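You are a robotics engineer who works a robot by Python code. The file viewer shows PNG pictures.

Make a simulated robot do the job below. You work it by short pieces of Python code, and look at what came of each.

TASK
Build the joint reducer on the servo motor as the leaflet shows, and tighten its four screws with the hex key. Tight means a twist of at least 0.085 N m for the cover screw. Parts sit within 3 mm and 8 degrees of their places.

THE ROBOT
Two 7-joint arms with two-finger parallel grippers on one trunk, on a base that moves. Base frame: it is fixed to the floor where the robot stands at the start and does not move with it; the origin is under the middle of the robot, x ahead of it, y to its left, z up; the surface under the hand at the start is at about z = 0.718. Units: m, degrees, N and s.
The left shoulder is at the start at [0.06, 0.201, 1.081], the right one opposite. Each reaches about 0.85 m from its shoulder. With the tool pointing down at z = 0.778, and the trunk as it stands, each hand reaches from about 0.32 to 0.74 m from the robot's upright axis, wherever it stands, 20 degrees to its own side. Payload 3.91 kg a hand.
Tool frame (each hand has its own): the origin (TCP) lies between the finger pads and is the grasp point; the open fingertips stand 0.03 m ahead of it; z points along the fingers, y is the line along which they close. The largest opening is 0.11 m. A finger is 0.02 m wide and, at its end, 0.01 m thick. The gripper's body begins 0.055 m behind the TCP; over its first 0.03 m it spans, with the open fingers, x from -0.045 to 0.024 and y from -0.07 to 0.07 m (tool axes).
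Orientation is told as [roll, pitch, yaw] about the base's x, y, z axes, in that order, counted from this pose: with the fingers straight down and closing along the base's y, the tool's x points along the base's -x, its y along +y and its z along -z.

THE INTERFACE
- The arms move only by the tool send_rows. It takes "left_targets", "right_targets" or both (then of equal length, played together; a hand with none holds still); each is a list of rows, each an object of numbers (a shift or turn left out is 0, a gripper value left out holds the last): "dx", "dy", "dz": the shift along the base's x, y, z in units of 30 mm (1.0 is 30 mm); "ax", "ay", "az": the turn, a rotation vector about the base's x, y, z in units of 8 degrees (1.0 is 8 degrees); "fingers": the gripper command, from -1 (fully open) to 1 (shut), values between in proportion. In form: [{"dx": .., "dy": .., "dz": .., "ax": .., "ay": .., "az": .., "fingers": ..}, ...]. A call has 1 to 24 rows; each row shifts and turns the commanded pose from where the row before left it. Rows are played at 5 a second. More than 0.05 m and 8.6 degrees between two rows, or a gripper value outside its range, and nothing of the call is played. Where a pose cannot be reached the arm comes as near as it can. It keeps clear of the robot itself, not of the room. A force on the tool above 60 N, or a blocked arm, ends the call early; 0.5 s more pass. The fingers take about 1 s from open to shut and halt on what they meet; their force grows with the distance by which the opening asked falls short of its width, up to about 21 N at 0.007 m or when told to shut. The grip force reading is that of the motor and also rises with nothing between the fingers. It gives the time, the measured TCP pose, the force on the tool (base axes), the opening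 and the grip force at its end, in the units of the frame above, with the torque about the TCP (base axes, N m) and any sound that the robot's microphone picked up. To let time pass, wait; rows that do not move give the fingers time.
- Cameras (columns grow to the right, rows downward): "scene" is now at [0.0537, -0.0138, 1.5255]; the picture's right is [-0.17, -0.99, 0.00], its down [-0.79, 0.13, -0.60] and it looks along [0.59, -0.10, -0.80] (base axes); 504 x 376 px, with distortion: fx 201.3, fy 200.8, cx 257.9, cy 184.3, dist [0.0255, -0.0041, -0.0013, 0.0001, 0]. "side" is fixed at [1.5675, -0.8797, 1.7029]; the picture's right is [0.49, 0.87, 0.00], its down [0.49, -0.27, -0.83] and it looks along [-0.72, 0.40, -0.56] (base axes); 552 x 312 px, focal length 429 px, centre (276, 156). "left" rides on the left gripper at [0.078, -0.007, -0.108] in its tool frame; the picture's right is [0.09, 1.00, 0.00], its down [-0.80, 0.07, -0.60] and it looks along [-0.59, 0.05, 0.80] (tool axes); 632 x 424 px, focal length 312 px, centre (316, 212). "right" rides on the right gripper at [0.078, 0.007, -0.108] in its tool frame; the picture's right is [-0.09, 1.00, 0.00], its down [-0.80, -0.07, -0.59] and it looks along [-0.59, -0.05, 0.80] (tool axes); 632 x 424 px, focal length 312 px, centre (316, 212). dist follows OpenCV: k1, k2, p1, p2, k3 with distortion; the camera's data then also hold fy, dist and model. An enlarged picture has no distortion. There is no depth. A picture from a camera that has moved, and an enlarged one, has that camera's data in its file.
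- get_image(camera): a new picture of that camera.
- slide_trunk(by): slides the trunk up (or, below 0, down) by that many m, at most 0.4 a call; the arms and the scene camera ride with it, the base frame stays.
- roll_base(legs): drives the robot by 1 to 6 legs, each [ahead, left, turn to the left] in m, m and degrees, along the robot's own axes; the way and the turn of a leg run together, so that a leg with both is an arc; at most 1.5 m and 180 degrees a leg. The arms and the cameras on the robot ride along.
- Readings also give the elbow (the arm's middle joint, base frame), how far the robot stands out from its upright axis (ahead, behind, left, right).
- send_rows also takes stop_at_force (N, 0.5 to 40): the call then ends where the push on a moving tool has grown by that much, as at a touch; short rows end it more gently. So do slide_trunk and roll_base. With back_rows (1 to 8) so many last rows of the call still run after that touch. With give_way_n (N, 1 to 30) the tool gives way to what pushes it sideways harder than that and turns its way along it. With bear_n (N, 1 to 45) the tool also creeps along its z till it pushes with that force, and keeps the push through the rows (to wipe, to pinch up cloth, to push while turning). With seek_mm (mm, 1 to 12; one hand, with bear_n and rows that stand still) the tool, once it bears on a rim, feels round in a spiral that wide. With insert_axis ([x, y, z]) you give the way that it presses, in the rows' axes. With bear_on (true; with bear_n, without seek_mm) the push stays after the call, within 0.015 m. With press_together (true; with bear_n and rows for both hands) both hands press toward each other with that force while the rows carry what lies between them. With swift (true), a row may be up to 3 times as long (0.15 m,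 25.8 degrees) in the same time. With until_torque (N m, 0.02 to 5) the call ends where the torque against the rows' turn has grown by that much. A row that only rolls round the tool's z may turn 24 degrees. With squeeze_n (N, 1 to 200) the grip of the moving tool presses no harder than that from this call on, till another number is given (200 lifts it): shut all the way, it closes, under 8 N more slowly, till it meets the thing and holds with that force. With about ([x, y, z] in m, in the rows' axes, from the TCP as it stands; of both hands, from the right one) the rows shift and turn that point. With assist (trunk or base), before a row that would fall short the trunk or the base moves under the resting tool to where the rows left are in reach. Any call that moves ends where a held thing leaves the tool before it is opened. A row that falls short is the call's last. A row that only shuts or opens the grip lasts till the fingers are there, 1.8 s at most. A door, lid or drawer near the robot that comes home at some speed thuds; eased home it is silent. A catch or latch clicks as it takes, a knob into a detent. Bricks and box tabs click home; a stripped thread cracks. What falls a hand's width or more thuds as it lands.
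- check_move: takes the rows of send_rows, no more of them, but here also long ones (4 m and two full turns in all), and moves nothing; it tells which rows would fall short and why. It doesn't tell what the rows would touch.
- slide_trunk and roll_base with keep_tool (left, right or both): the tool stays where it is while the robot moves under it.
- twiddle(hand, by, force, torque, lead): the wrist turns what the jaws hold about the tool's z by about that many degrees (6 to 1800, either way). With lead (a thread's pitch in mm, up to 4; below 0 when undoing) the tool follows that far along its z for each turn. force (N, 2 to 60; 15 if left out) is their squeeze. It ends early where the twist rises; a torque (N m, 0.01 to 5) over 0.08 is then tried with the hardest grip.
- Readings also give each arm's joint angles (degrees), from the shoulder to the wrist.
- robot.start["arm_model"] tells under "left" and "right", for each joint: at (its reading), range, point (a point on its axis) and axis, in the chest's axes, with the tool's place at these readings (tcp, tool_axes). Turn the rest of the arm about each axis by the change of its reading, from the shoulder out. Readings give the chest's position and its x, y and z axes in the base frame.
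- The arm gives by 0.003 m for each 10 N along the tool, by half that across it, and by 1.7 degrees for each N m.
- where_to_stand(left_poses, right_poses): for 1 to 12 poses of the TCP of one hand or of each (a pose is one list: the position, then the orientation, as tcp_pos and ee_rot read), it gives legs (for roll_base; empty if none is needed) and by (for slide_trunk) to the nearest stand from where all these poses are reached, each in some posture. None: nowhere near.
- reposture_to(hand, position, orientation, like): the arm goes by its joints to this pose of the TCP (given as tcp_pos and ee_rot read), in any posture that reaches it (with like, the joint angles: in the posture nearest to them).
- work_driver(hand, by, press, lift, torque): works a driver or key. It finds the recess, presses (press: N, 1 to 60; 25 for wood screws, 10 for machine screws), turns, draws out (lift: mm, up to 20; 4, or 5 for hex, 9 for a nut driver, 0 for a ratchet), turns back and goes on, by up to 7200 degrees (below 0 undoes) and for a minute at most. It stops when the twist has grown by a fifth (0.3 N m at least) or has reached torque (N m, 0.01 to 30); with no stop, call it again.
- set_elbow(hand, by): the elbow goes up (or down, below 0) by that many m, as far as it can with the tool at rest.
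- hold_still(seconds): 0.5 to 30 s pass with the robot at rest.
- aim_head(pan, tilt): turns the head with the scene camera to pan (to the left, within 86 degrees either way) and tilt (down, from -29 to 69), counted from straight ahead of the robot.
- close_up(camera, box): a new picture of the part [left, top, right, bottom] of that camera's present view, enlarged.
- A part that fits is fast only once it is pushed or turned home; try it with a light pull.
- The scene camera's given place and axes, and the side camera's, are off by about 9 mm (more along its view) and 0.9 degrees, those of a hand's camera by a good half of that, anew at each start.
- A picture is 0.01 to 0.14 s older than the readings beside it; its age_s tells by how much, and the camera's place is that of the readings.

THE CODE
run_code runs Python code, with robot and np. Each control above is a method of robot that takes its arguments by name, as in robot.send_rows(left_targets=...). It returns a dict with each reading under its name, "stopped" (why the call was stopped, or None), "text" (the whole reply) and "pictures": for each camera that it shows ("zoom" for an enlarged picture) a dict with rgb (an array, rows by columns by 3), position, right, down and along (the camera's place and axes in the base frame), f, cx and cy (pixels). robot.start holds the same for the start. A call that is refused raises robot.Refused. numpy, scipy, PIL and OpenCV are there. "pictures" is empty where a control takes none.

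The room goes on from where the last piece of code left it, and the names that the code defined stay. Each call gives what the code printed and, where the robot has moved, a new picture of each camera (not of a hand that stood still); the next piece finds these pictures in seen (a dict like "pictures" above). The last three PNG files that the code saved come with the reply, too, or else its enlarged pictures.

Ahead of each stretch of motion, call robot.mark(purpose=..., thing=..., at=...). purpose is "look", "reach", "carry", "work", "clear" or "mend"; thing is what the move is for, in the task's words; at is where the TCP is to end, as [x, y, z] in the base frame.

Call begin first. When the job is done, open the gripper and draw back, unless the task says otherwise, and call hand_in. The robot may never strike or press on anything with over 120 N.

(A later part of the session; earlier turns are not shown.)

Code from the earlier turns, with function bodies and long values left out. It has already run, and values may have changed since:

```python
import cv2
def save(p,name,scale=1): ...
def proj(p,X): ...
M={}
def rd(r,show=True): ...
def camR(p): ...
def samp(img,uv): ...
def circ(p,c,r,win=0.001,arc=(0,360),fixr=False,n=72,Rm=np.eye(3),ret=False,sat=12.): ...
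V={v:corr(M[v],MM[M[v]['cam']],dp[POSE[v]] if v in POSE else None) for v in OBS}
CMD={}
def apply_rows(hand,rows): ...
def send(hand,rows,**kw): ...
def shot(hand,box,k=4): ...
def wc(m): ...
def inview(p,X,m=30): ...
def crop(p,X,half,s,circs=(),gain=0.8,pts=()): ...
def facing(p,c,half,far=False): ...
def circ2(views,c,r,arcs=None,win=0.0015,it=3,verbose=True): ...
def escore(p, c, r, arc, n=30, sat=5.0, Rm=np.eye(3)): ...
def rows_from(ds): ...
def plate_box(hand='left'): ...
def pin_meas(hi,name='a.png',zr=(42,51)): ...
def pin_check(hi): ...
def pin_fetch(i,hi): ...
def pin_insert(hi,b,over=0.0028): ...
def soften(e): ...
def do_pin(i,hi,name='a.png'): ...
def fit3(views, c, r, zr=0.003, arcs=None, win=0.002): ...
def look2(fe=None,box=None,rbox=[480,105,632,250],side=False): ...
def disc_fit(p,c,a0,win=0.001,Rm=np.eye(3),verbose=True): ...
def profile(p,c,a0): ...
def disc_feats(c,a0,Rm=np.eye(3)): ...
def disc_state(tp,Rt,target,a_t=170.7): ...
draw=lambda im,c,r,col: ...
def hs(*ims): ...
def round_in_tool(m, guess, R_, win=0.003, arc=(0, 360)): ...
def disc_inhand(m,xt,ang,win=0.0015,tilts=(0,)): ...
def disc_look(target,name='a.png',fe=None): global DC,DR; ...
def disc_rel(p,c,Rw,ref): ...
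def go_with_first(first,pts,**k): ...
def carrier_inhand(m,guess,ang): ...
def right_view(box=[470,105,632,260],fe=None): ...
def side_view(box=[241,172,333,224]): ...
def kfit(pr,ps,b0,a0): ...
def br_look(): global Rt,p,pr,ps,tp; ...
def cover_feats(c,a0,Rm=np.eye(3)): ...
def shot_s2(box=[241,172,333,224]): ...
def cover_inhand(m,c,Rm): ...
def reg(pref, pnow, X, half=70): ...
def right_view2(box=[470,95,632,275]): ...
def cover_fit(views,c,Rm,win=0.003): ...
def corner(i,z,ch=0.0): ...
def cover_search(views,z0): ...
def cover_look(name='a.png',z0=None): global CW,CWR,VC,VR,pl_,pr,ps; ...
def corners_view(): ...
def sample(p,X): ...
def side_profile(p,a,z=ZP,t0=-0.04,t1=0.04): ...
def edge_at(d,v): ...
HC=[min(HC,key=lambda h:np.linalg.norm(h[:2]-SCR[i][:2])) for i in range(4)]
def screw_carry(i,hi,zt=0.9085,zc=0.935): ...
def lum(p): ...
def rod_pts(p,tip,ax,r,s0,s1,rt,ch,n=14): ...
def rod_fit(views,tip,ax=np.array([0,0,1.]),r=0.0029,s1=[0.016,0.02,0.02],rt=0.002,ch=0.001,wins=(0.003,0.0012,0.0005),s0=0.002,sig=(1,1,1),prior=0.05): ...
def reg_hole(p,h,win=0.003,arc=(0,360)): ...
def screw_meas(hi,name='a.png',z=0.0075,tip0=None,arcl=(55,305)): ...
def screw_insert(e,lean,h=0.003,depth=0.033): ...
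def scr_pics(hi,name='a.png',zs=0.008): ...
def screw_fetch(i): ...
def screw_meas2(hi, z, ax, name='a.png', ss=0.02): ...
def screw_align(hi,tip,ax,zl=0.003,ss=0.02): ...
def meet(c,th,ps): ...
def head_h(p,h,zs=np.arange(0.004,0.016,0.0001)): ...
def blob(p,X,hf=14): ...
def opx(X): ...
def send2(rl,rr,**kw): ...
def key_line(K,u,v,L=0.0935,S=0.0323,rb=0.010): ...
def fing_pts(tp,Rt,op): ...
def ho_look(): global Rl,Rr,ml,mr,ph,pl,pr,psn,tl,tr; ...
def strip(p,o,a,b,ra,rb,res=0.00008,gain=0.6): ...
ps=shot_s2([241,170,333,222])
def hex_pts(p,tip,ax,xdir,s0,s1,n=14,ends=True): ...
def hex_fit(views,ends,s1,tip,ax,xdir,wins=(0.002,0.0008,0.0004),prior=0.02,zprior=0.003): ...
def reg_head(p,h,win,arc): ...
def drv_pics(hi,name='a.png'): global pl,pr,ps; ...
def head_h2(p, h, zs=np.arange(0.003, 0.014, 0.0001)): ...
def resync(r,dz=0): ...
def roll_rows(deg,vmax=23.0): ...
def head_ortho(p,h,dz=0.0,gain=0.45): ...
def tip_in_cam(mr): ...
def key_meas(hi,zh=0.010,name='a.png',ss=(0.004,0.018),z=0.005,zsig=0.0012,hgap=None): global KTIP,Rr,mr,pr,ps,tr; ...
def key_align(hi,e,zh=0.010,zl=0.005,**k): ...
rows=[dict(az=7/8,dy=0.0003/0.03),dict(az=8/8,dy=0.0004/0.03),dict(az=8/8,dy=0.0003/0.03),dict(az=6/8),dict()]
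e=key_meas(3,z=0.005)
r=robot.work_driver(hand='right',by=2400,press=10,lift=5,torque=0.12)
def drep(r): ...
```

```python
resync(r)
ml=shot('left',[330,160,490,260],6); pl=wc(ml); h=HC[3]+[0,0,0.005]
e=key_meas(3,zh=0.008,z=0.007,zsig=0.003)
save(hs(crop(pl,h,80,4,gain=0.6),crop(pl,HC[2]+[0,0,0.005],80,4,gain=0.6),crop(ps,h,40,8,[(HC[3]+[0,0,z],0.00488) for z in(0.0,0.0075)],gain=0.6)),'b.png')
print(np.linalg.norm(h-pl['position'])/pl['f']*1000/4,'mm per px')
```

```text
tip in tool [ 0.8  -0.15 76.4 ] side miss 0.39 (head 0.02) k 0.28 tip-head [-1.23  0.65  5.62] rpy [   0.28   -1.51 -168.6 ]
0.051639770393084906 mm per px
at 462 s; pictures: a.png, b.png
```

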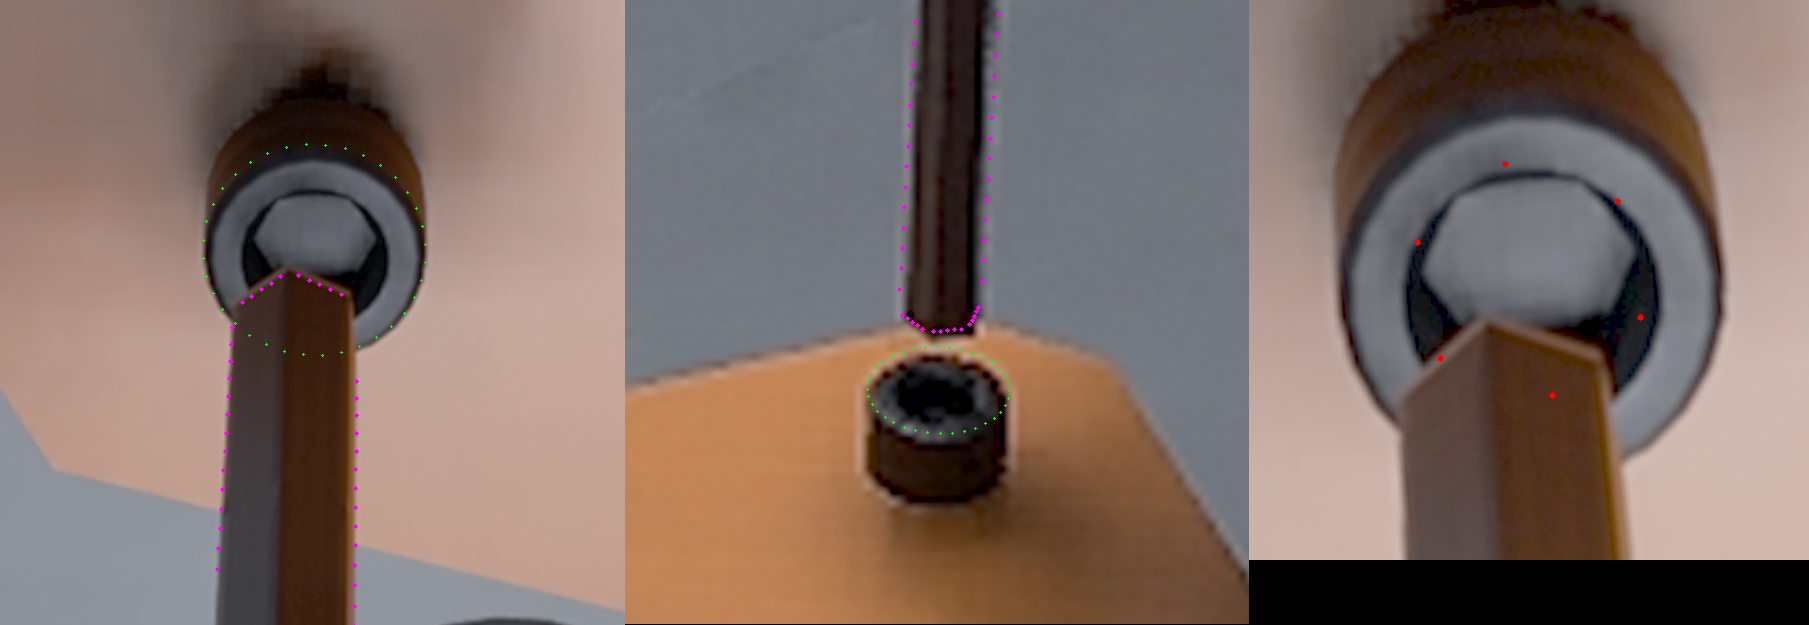

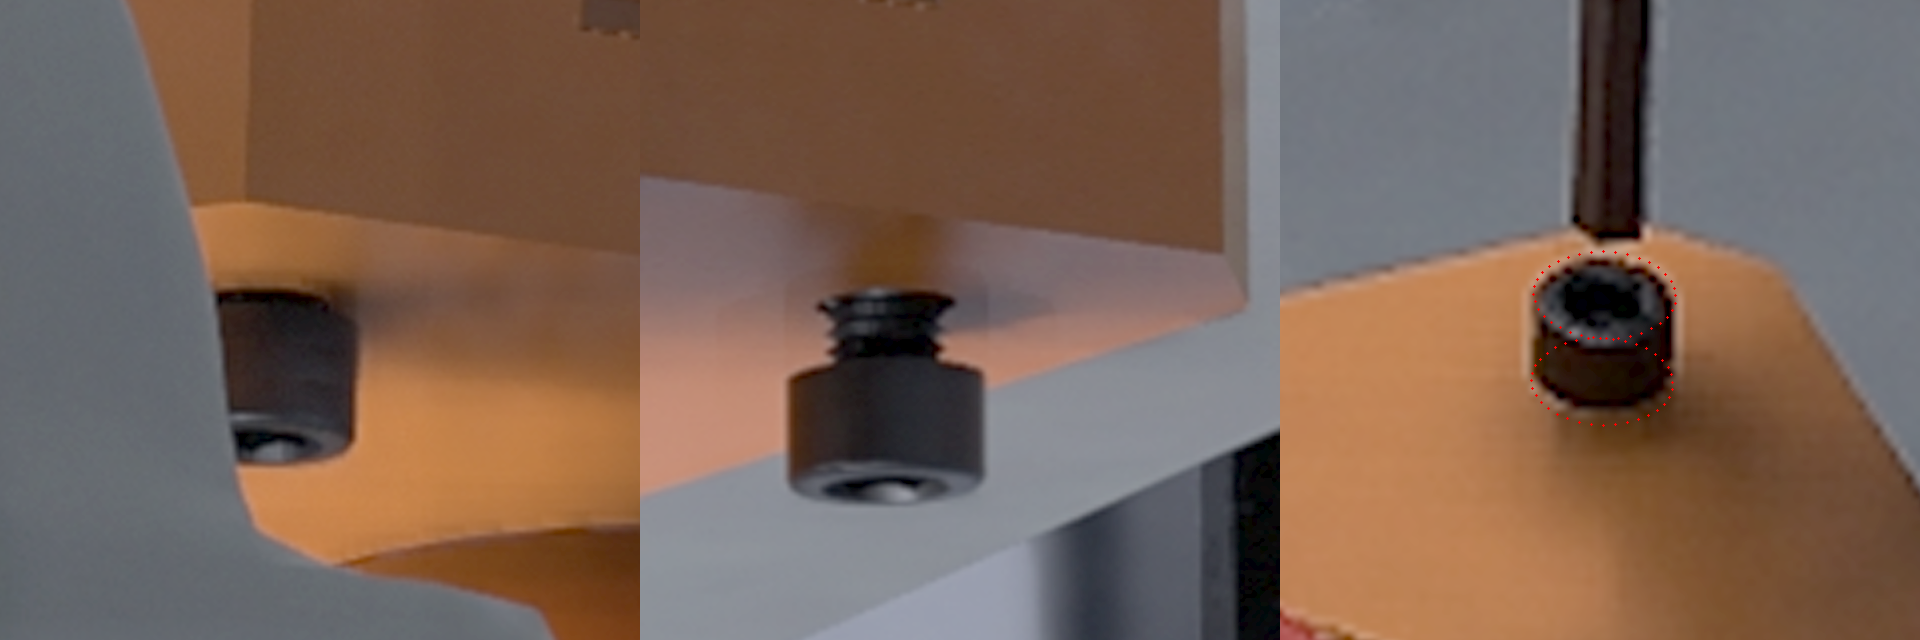

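```python
def rewind(deg,shift):
    Rc=CMD['right'][1]; rv=np.cross(Rc[:,2],[0,0,-1.]); a=np.degrees(rv)/2/8; d=np.array(shift)/2/0.03
    rows=[dict(dx=float(d[0]),dy=float(d[1]),dz=float(d[2]),ax=float(a[0]),ay=float(a[1]),az=float(a[2]))]*2+roll_rows(deg)+[dict()]
    ck=robot.check_move(right_targets=rows); print(len(rows),ck['text']); assert 'every row is in reach' in ck['text']
    r=send('right',rows); print(r['right_joint angles']); return r
r=rewind(384,[-0.0003,-0.001,-0.0015])
e=key_meas(3,zh=0.0076,z=0.006,zsig=0.003)
```

```text
21 every row is in reach
t=467.0 right cmd [ 0.6104 -0.2843  0.9195] tcp-cmd [ 1.7 -2.4 -0.1]  rot [-0.2, 0.2, -144.5] F [0.0, -0.2, 0.0] T [0.01, 0.0, 0.01] open 0.0043 20.8 | stopped: None
    ["right joints allow a turn about the tool's z of: [360.0, -10.0]"]
[9.0, 51.3, 32.4, 87.8, -51.0, 63.3, -170.3]
tip in tool [ 0.9 -0.1 76.4] side miss 0.28 (head 0.04) k 0.37 tip-head [ 0.42 -0.35  5.25] rpy [  -0.21    0.05 -144.41]
at 467 s; pictures: scene, right, side, a.png
```

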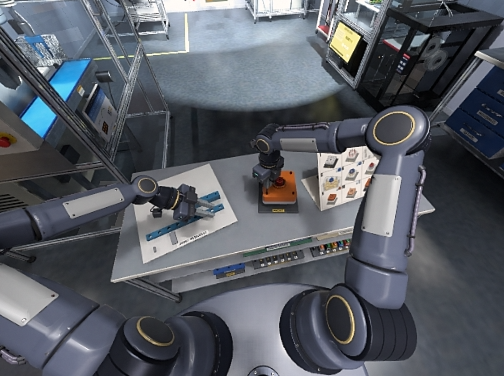

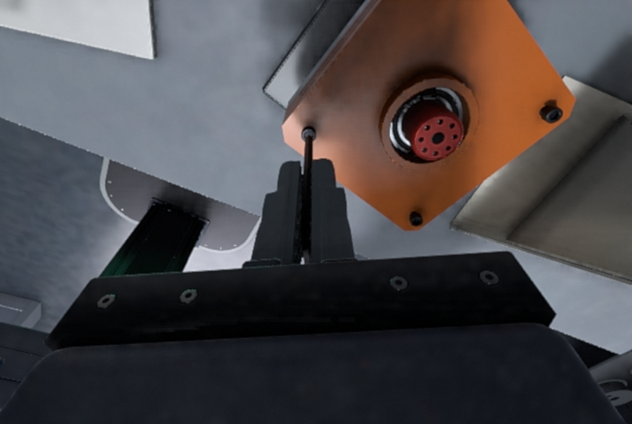

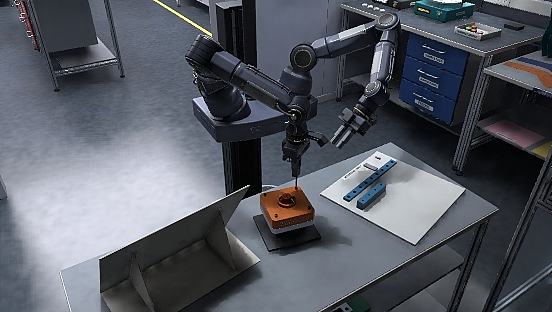

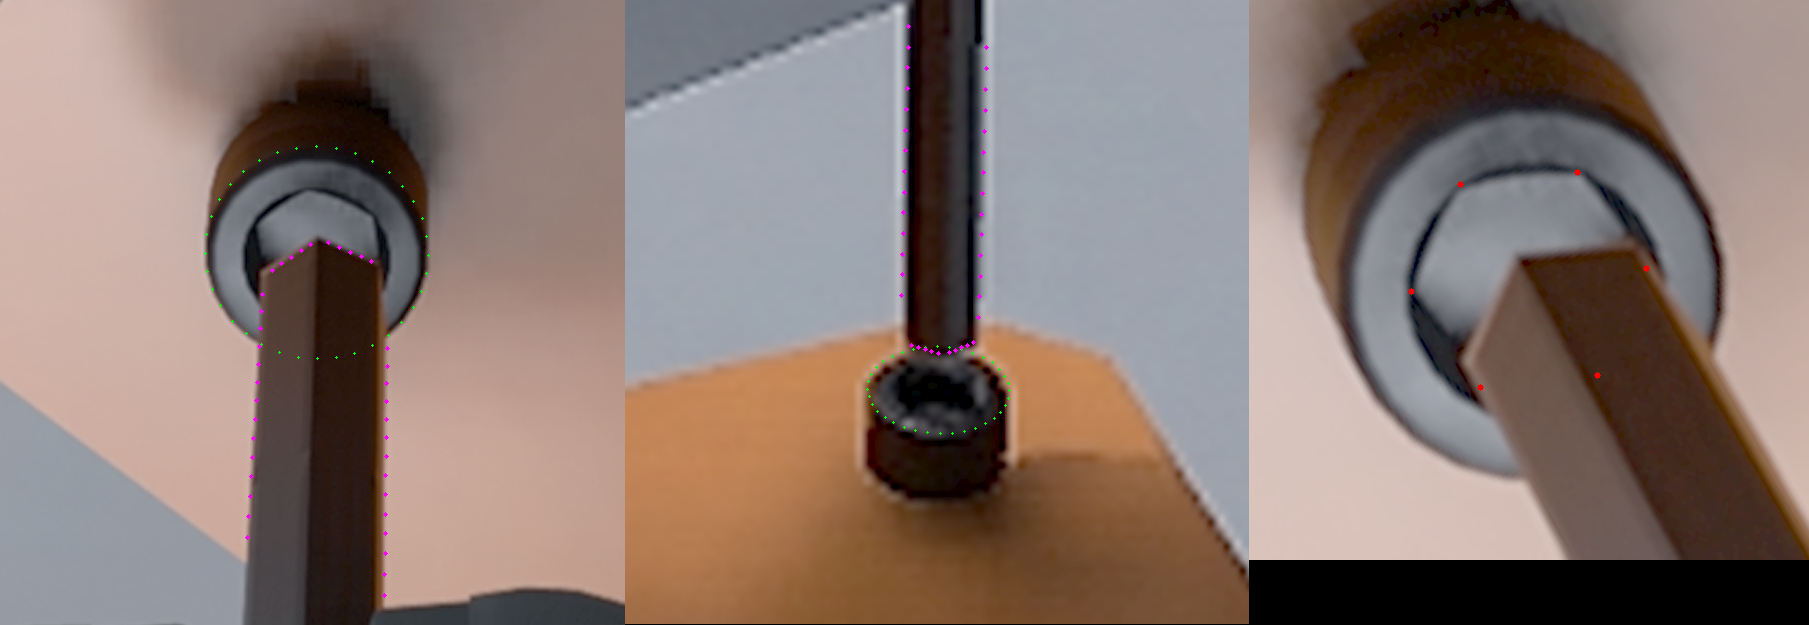

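```python
r=robot.work_driver(hand='right',by=1500,press=10,lift=5,torque=0.12)
drep(r); drv_pics(3)
print([round(head_h2(ps,HC[i])*1000,1) for i in range(4)])
ml=shot('left',[330,160,490,260],6); pl=wc(ml); h=HC[3]+[0,0,0.005]
save(hs(crop(pl,h,80,4,gain=0.6),crop(ps,h,40,8,[(HC[3]+[0,0,z],0.00488) for z in(0.0,0.006)],gain=0.6)),'b.png')
```

```text
clock: 512.3
right_tcp_pos: [0.6118, -0.2843, 0.909]
right_ee_rot: [0.1, -1.4, -70.3]
right_wrist_force: [0.4, 0.9, 0.0]
right_wrist_torque: [0.04, -0.06, 0.03]
right_opening: 0.0043
right_grasp_force: 20.7
right_joint angles: [-34.2, 53.2, -34.0, 88.1, 7.4, 48.0, 76.7]
right_elbow: [0.3735, -0.3025, 1.3236]
turned: 173.0
stopped: the twist has grown
[np.float64(10.0), np.float64(9.6), np.float64(9.6), np.float64(5.9)]
at 512 s; pictures: scene, right, side, a.png, b.png
```

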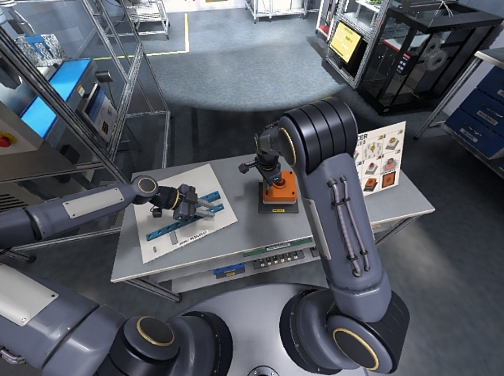

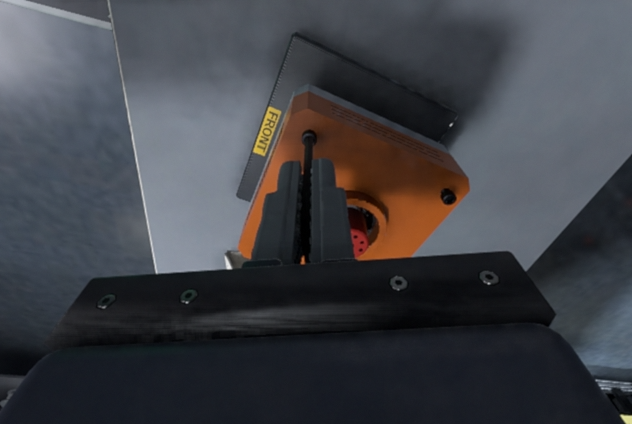

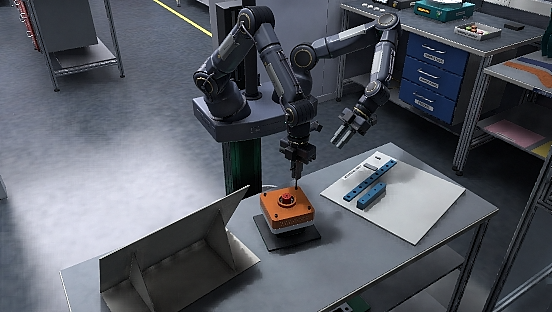

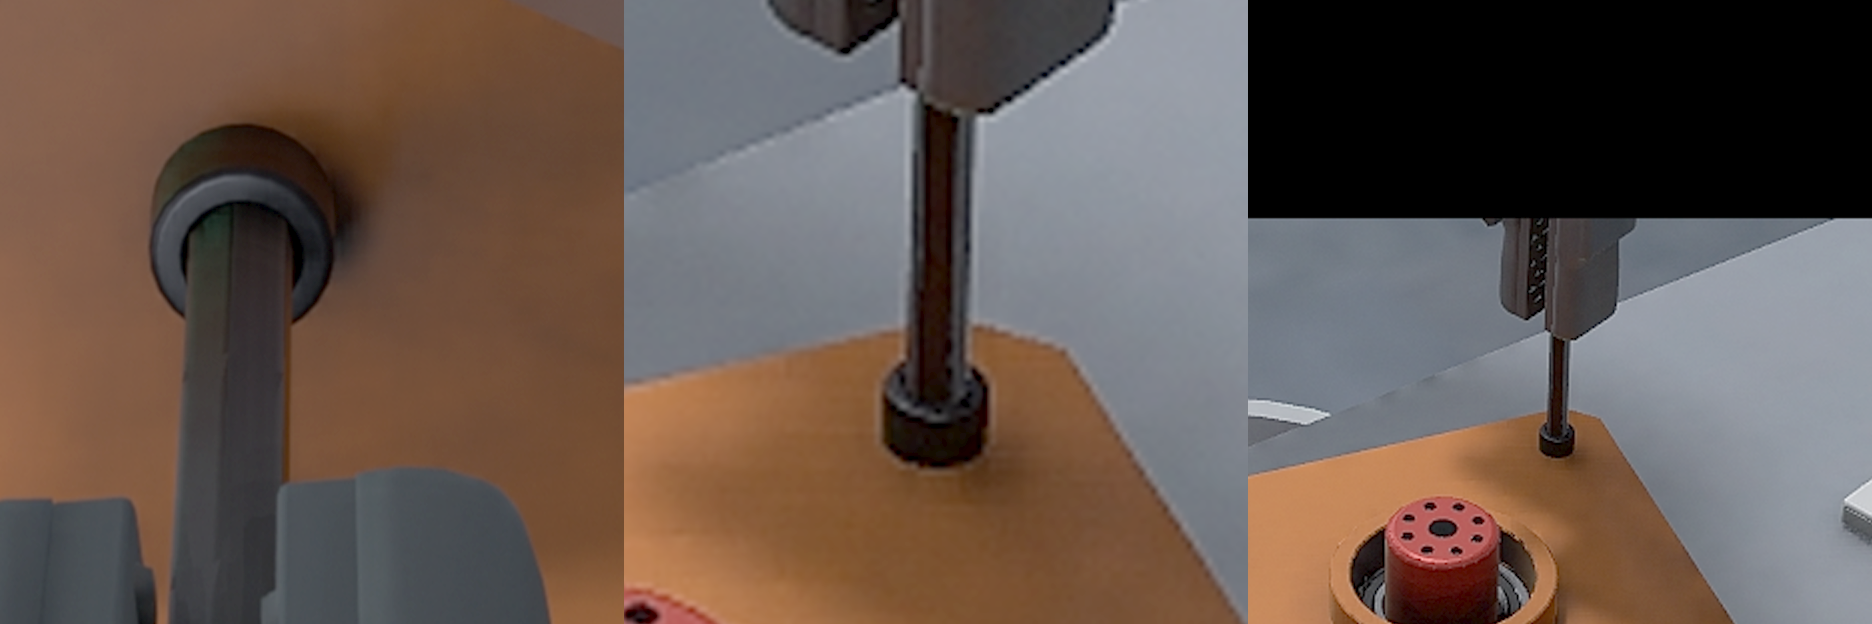

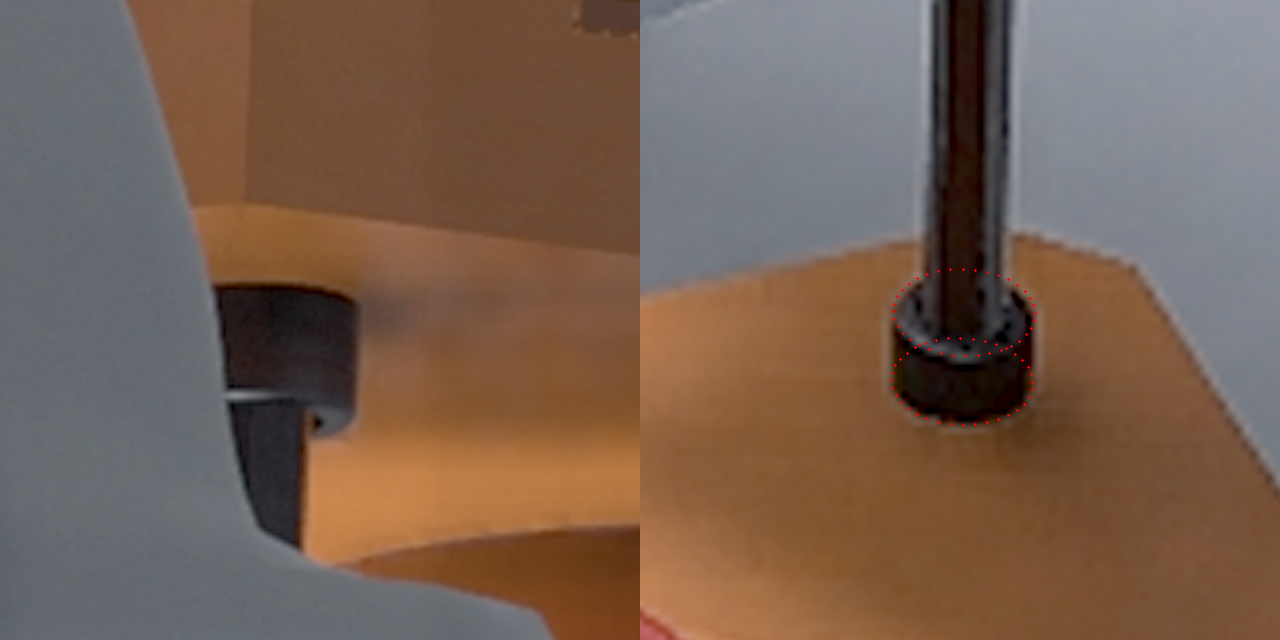

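```python
resync(r)
def zroll(deg,n):
    z=CMD['right'][1][:,2]*deg/8; return [dict(ax=float(z[0]),ay=float(z[1]),az=float(z[2]))]*n
def twist_now(n=4):
    T=[]
    for k in range(n):
        q=robot.hold_still(seconds=0.5); T.append(np.array(q['right_wrist_torque'])@CMD['right'][1][:,2])
    rd(q,False); return -np.mean(T),np.round(T,2),q
y0=r['right_ee_rot'][2]
r=robot.send_rows(right_targets=zroll(1.5,12),until_torque=0.11); drep(r); print('rolled',y0-r['right_ee_rot'][2])
t_,T_,r=twist_now(3); print(t_,T_)
drv_pics(3)
```

```text
clock: 513.5
right_tcp_pos: [0.6117, -0.2841, 0.9091]
right_ee_rot: [-0.1, -1.6, -74.4]
right_wrist_force: [0.8, 0.2, -1.4]
right_wrist_torque: [0.01, -0.05, 0.06]
right_opening: 0.0046
right_grasp_force: 21.2
right_joint angles: [-34.8, 53.6, -35.0, 88.0, 8.4, 48.2, 79.9]
right_elbow: [0.3742, -0.2985, 1.3224]
right joints allow a turn about the tool's z of: [130.0, -300.0]
stopped in row 4 (right hand): the torque grew by the amount asked; the commanded pose is now the measured one
rolled 4.1000000000000085
0.01869980538184075 [-0.03 -0.03  0.  ]
at 515 s; pictures: scene, right, side, a.png
```

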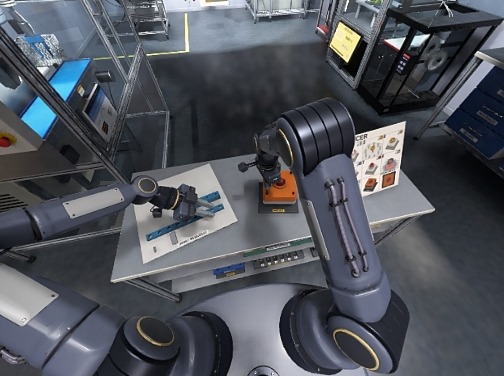

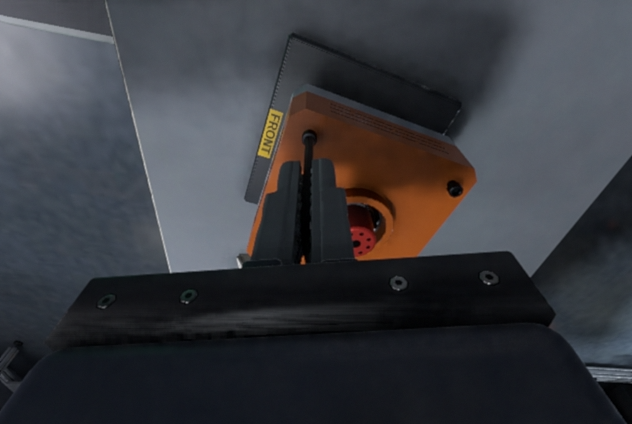

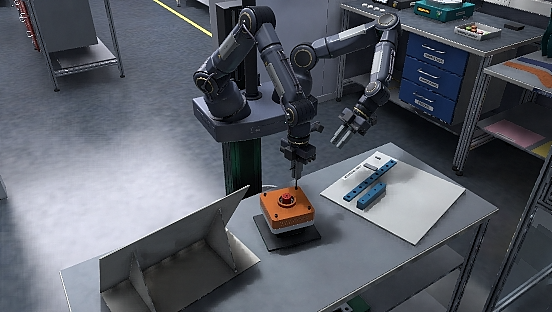

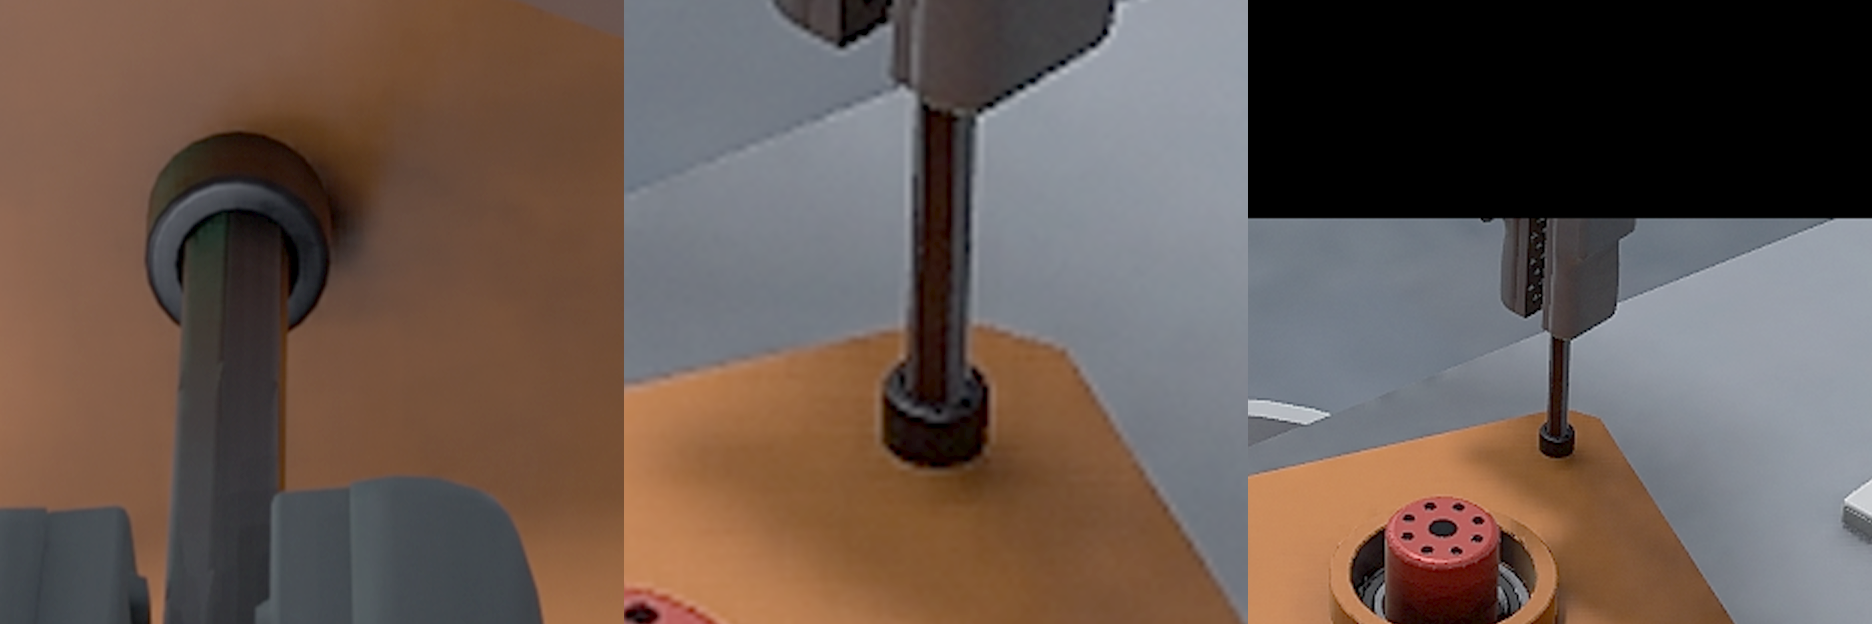

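```python
resync(r); y0=r['right_ee_rot'][2]
for k in range(6):
    r=robot.send_rows(right_targets=zroll(1.5,1)); apply_rows('right',zroll(1.5,1)); t1=-np.array(r['right_wrist_torque'])@CMD['right'][1][:,2]
    q=robot.hold_still(seconds=0.5); t2=-np.array(q['right_wrist_torque'])@CMD['right'][1][:,2]
    print(k,'rolled %.1f'%(y0-q['right_ee_rot'][2]),'twist %.3f %.3f'%(t1,t2),'open',q['right_opening'],'F',q['right_wrist_force'],[l for l in q['text'].split('\n')+r['text'].split('\n') if 'sound' in l or 'hear' in l])
    if (t1+t2)/2>0.115: break
r=q; rd(r,False); drv_pics(3)
```

```text
0 rolled 1.2 twist 0.169 0.169 open 0.0046 F [1.4, 0.5, -1.1] []
at 516 s; pictures: scene, side, a.png
```

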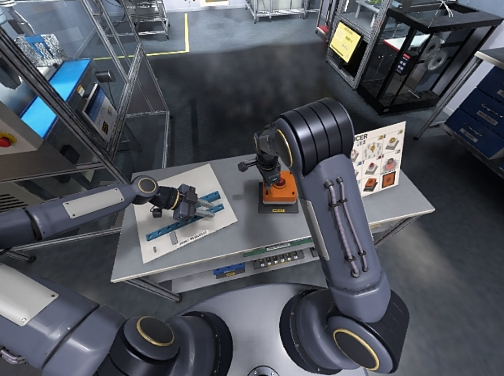

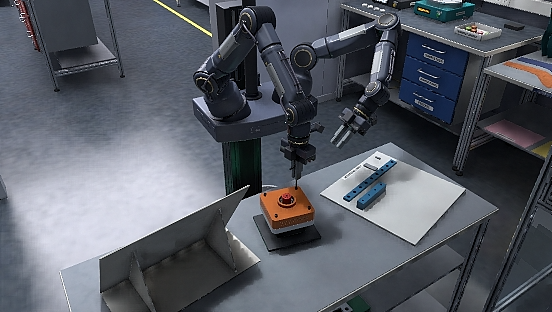

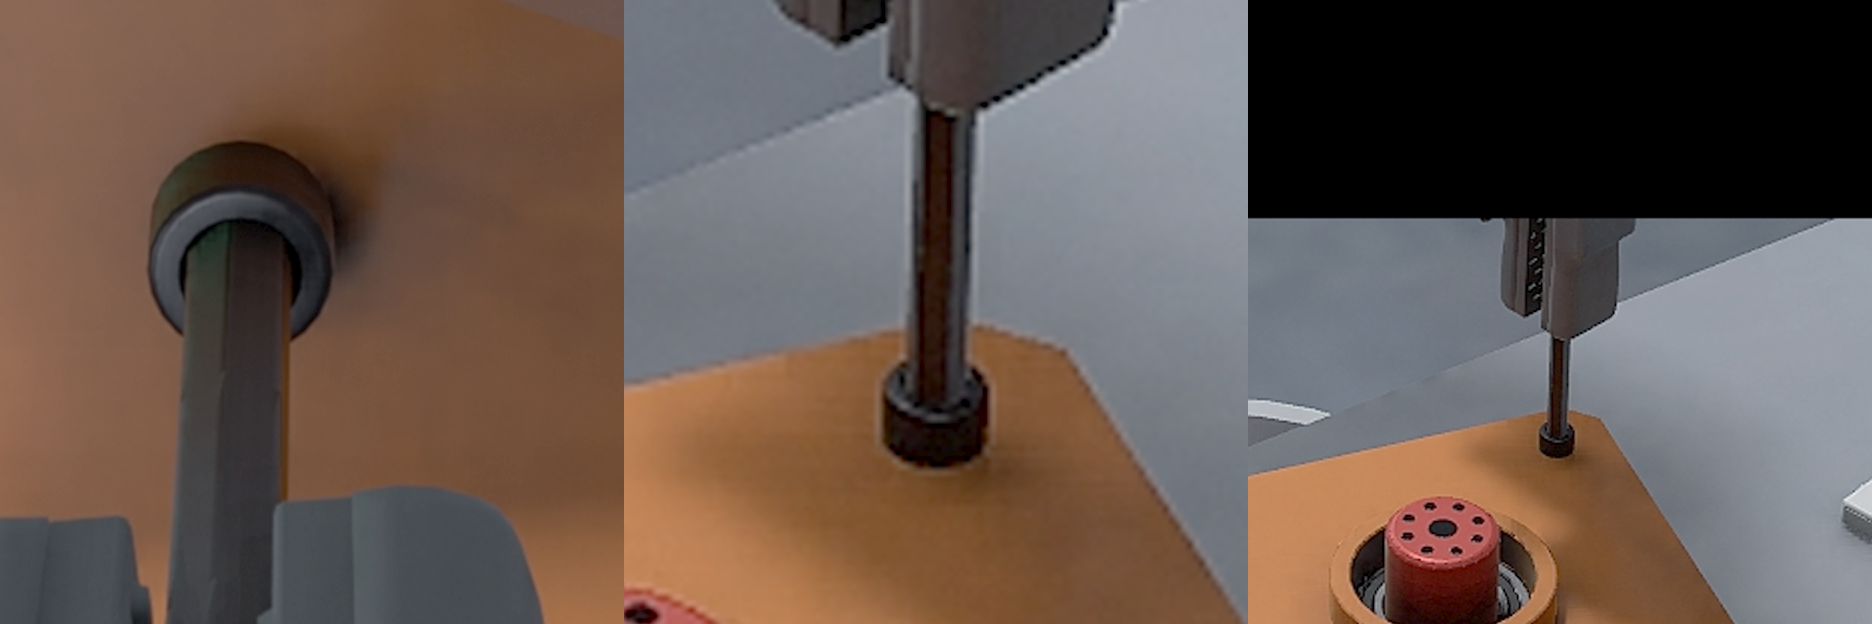

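```python
def sock_angle(p,h,show=True):
    # hexagon of the socket: floor edges (3.3 mm down) and top edges, on the side away from the camera
    I=lum(p); px=np.linalg.norm(h-p['position'])/p['f']; v=(h-p['position'])[:2]; v/=np.linalg.norm(v); out=[]
    for a in np.arange(0,60,1.0):
        best=0
        for dz in(-0.0028,-0.0031,-0.0034,-0.0037):
            s=0
            for k in range(6):
                n=np.array([np.cos(np.radians(a+30+60*k)),np.sin(np.radians(a+30+60*k)),0]); t=np.array([-n[1],n[0],0]); w=max(n[:2]@v+0.2,0)
                X=h+[0,0,dz]+n*0.00253+t*np.linspace(-0.0013,0.0013,9)[:,None]
                s+=w*np.sqrt(np.abs(samp(I,proj(p,X-n*px)).mean(-1)-samp(I,proj(p,X+n*px)).mean(-1))).mean()
            best=max(best,s)
        out.append(best)
    return float(np.argmax(out))
ims=[]
for i in(3,1,0,2):
    h=HC[i]+[0,0,0.0099]; p=V['Rcov2']; c_,_,q=circ(p,h-[0,0,0.0004],0.00488,win=0.0008,fixr=True,sat=6.); h=c_+[0,0,0.0004]
    a=sock_angle(p,h); print(i,a,((h-HC[i])*1000).round(2)); o=head_ortho(p,h,-0.0006); n=280
    for j in range(6):
        b=np.radians(a+60*j); cv2.circle(o,(int(n-np.sin(b)*0.00295/0.000025),int(n-np.cos(b)*0.00295/0.000025)),3,(255,0,0),-1)
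    ims.append(cv2.resize(o,None,fx=.8,fy=.8))
save(hs(*ims),'a.png')
LC=np.array([0.70,-0.503,0.977]); p1=shot_s2([205,160,297,212]); p2=wc(shot('left',[270,150,376,270],6))
save(hs(crop(p1,LC,80,4,pts=[LC],gain=0.6),crop(p2,LC,160,2,pts=[LC],gain=0.6)),'b.png')
```

```text
3 0.0 [-0.07 -0.05  9.9 ]
1 10.0 [ 0.09 -0.1   9.9 ]
0 42.0 [ 0.01 -0.06  9.9 ]
2 12.0 [ 0.02 -0.03  9.9 ]
at 516 s; pictures: a.png, b.png
```

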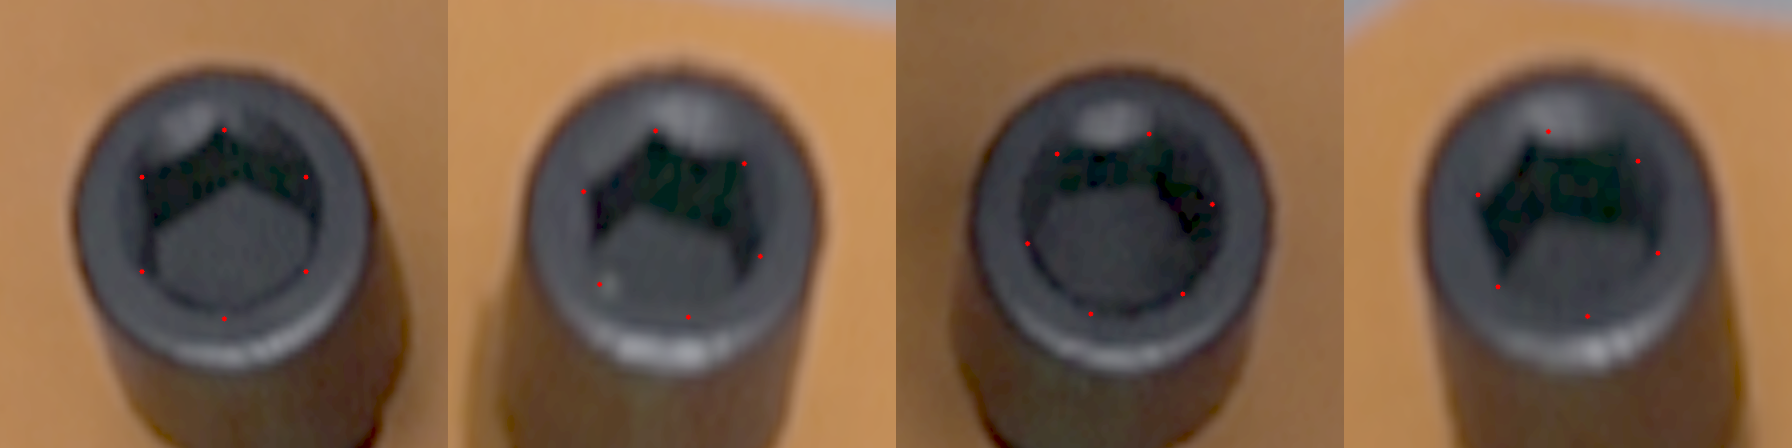

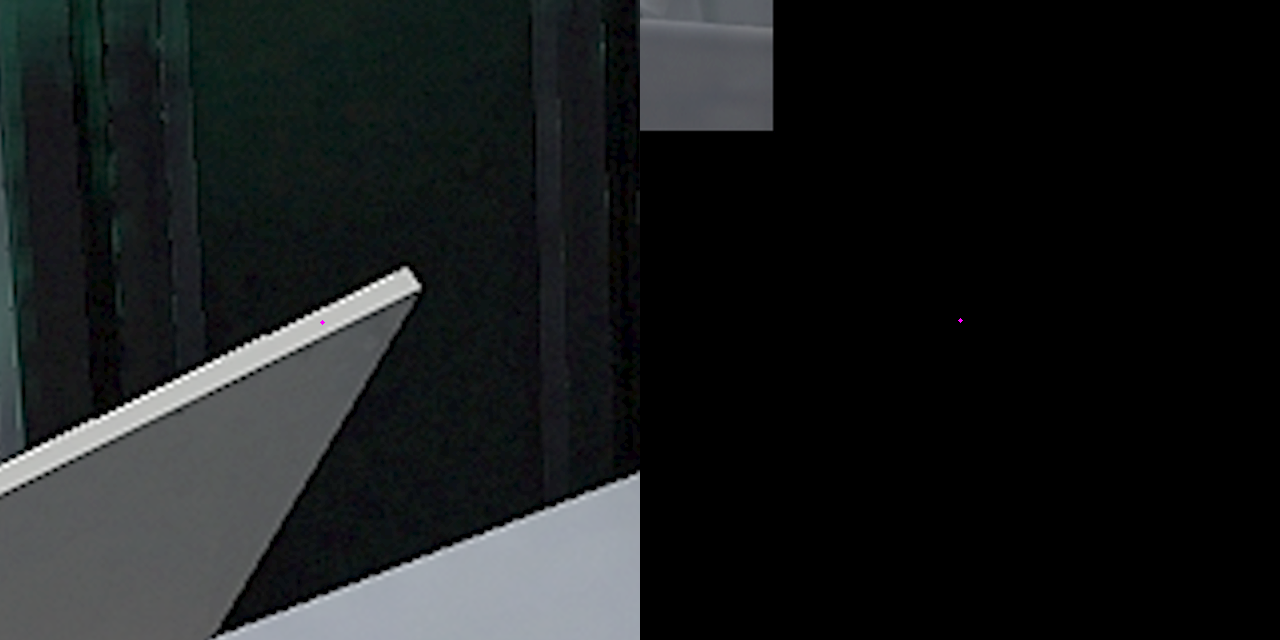

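```python
u0=proj(p1,LC); cs=[u0+(np.array(q)-320.5)/4 for q in[(406,266),(422,289)]]
p2=wc(shot('left',[270,120,400,265],6))
def rayp(p,u):
    d=camR(p)@np.array([(u[0]-p['cx'])/p['f'],(u[1]-p['cy'])/p['f'],1.]); return np.array(p['position']),d/np.linalg.norm(d)
o,d=rayp(p1,cs[0]); cand=[o+d*(z-o[2])/d[2] for z in(0.957,0.967,0.977,0.987,0.997)]; print(np.round(cand,4))
LB=np.array([0.555,-0.545,0.718])
pts=np.vstack([c_+(LB-c_)*np.linspace(0,1,12)[:,None] for c_ in cand[::2]])
im=crop(p2,cand[2]*0.5+LB*0.5,400,1.1,pts=pts,gain=0.6)
ps0=dict(robot.start['pictures']['right']); ps0['cam']='right'; ps0=wc(ps0)
print(proj(ps0,cand[2]))
save(hs(im,crop(ps0,cand[2],40,10,pts=cand,gain=0.6)),'a.png')
```

```text
[[ 0.6713 -0.4789  0.957 ]
 [ 0.6834 -0.4844  0.967 ]
 [ 0.6954 -0.4898  0.977 ]
 [ 0.7074 -0.4952  0.987 ]
 [ 0.7195 -0.5007  0.997 ]]
[ 95.2084 376.621 ]
at 516 s; pictures: a.png
```

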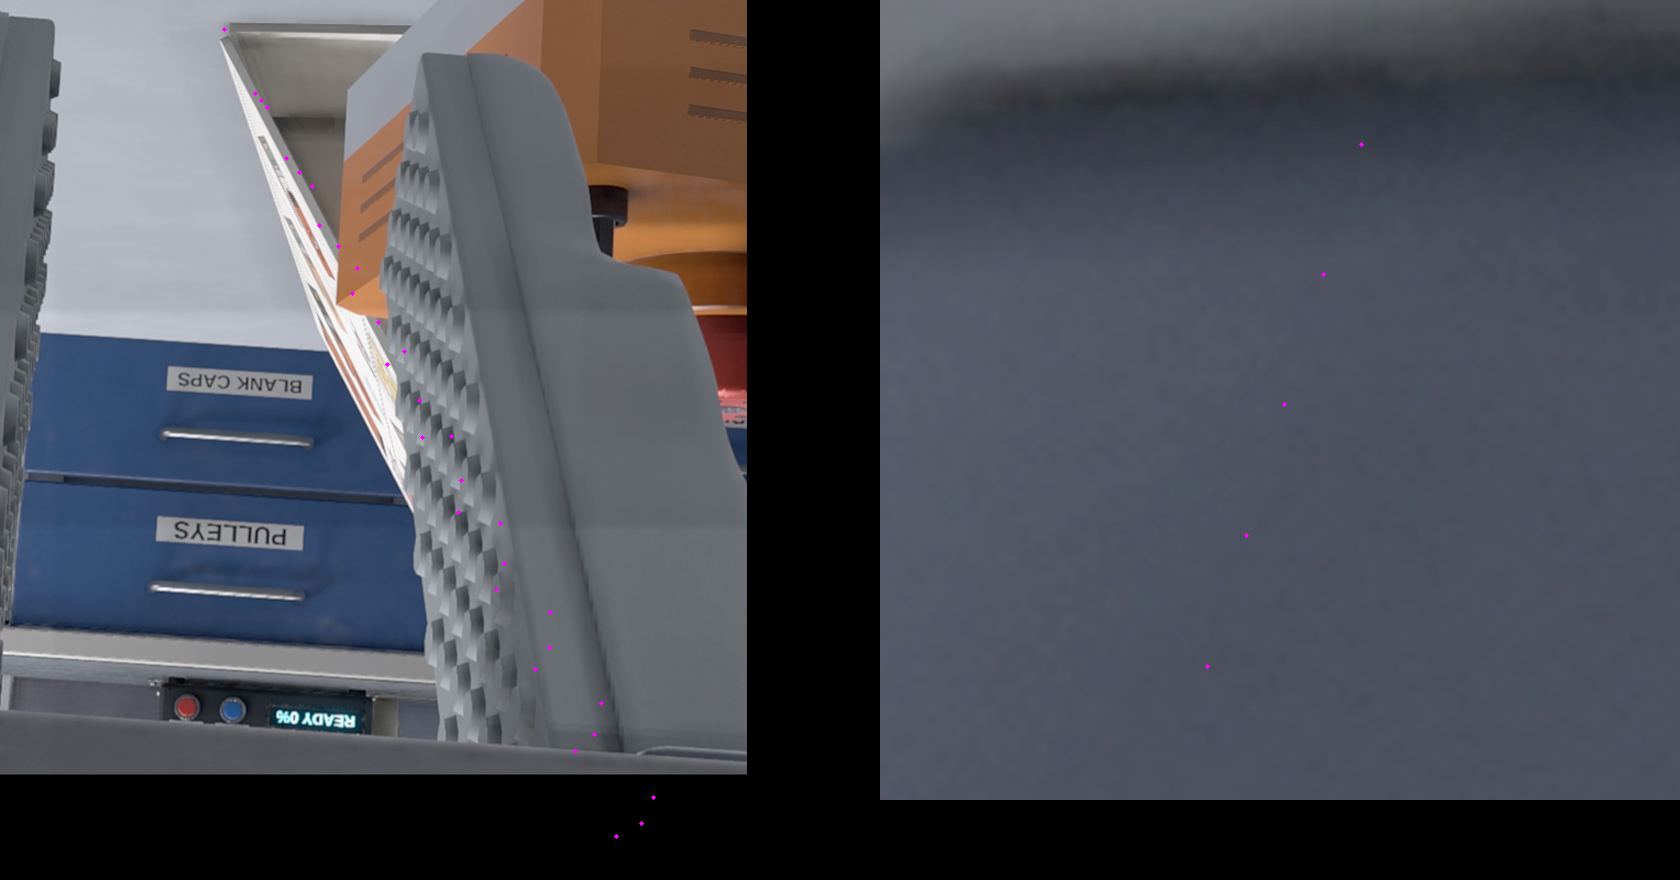

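```python
pL=shot_s2([90,178,270,312]); im=(255*(pL['rgb']/255.)**0.55).astype(np.uint8); print(im.shape)
save(cv2.resize(im,None,fx=1.6,fy=1.6,interpolation=cv2.INTER_CUBIC),'a.png')
for k,m_ in list(M.items())+list(V.items()):
    try:
        p_=wc(m_) if k in M else m_
        if inview(p_,cand[1]): print(k,m_.get('cam'),np.round(p_['position'],3),proj(p_,cand[1]).round(0))
    except Exception as ex: pass
```

```text
(804, 1080, 3)
SD0 side [ 1.57  -0.885  1.703] [ 56. 269.]
L1leaf left [ 0.527 -0.275  1.18 ] [964. 900.]
SD0 side [ 1.572 -0.89   1.704] [ 74. 299.]
Sscr side [ 1.57  -0.885  1.703] [50. 89.]
at 516 s; pictures: a.png
```

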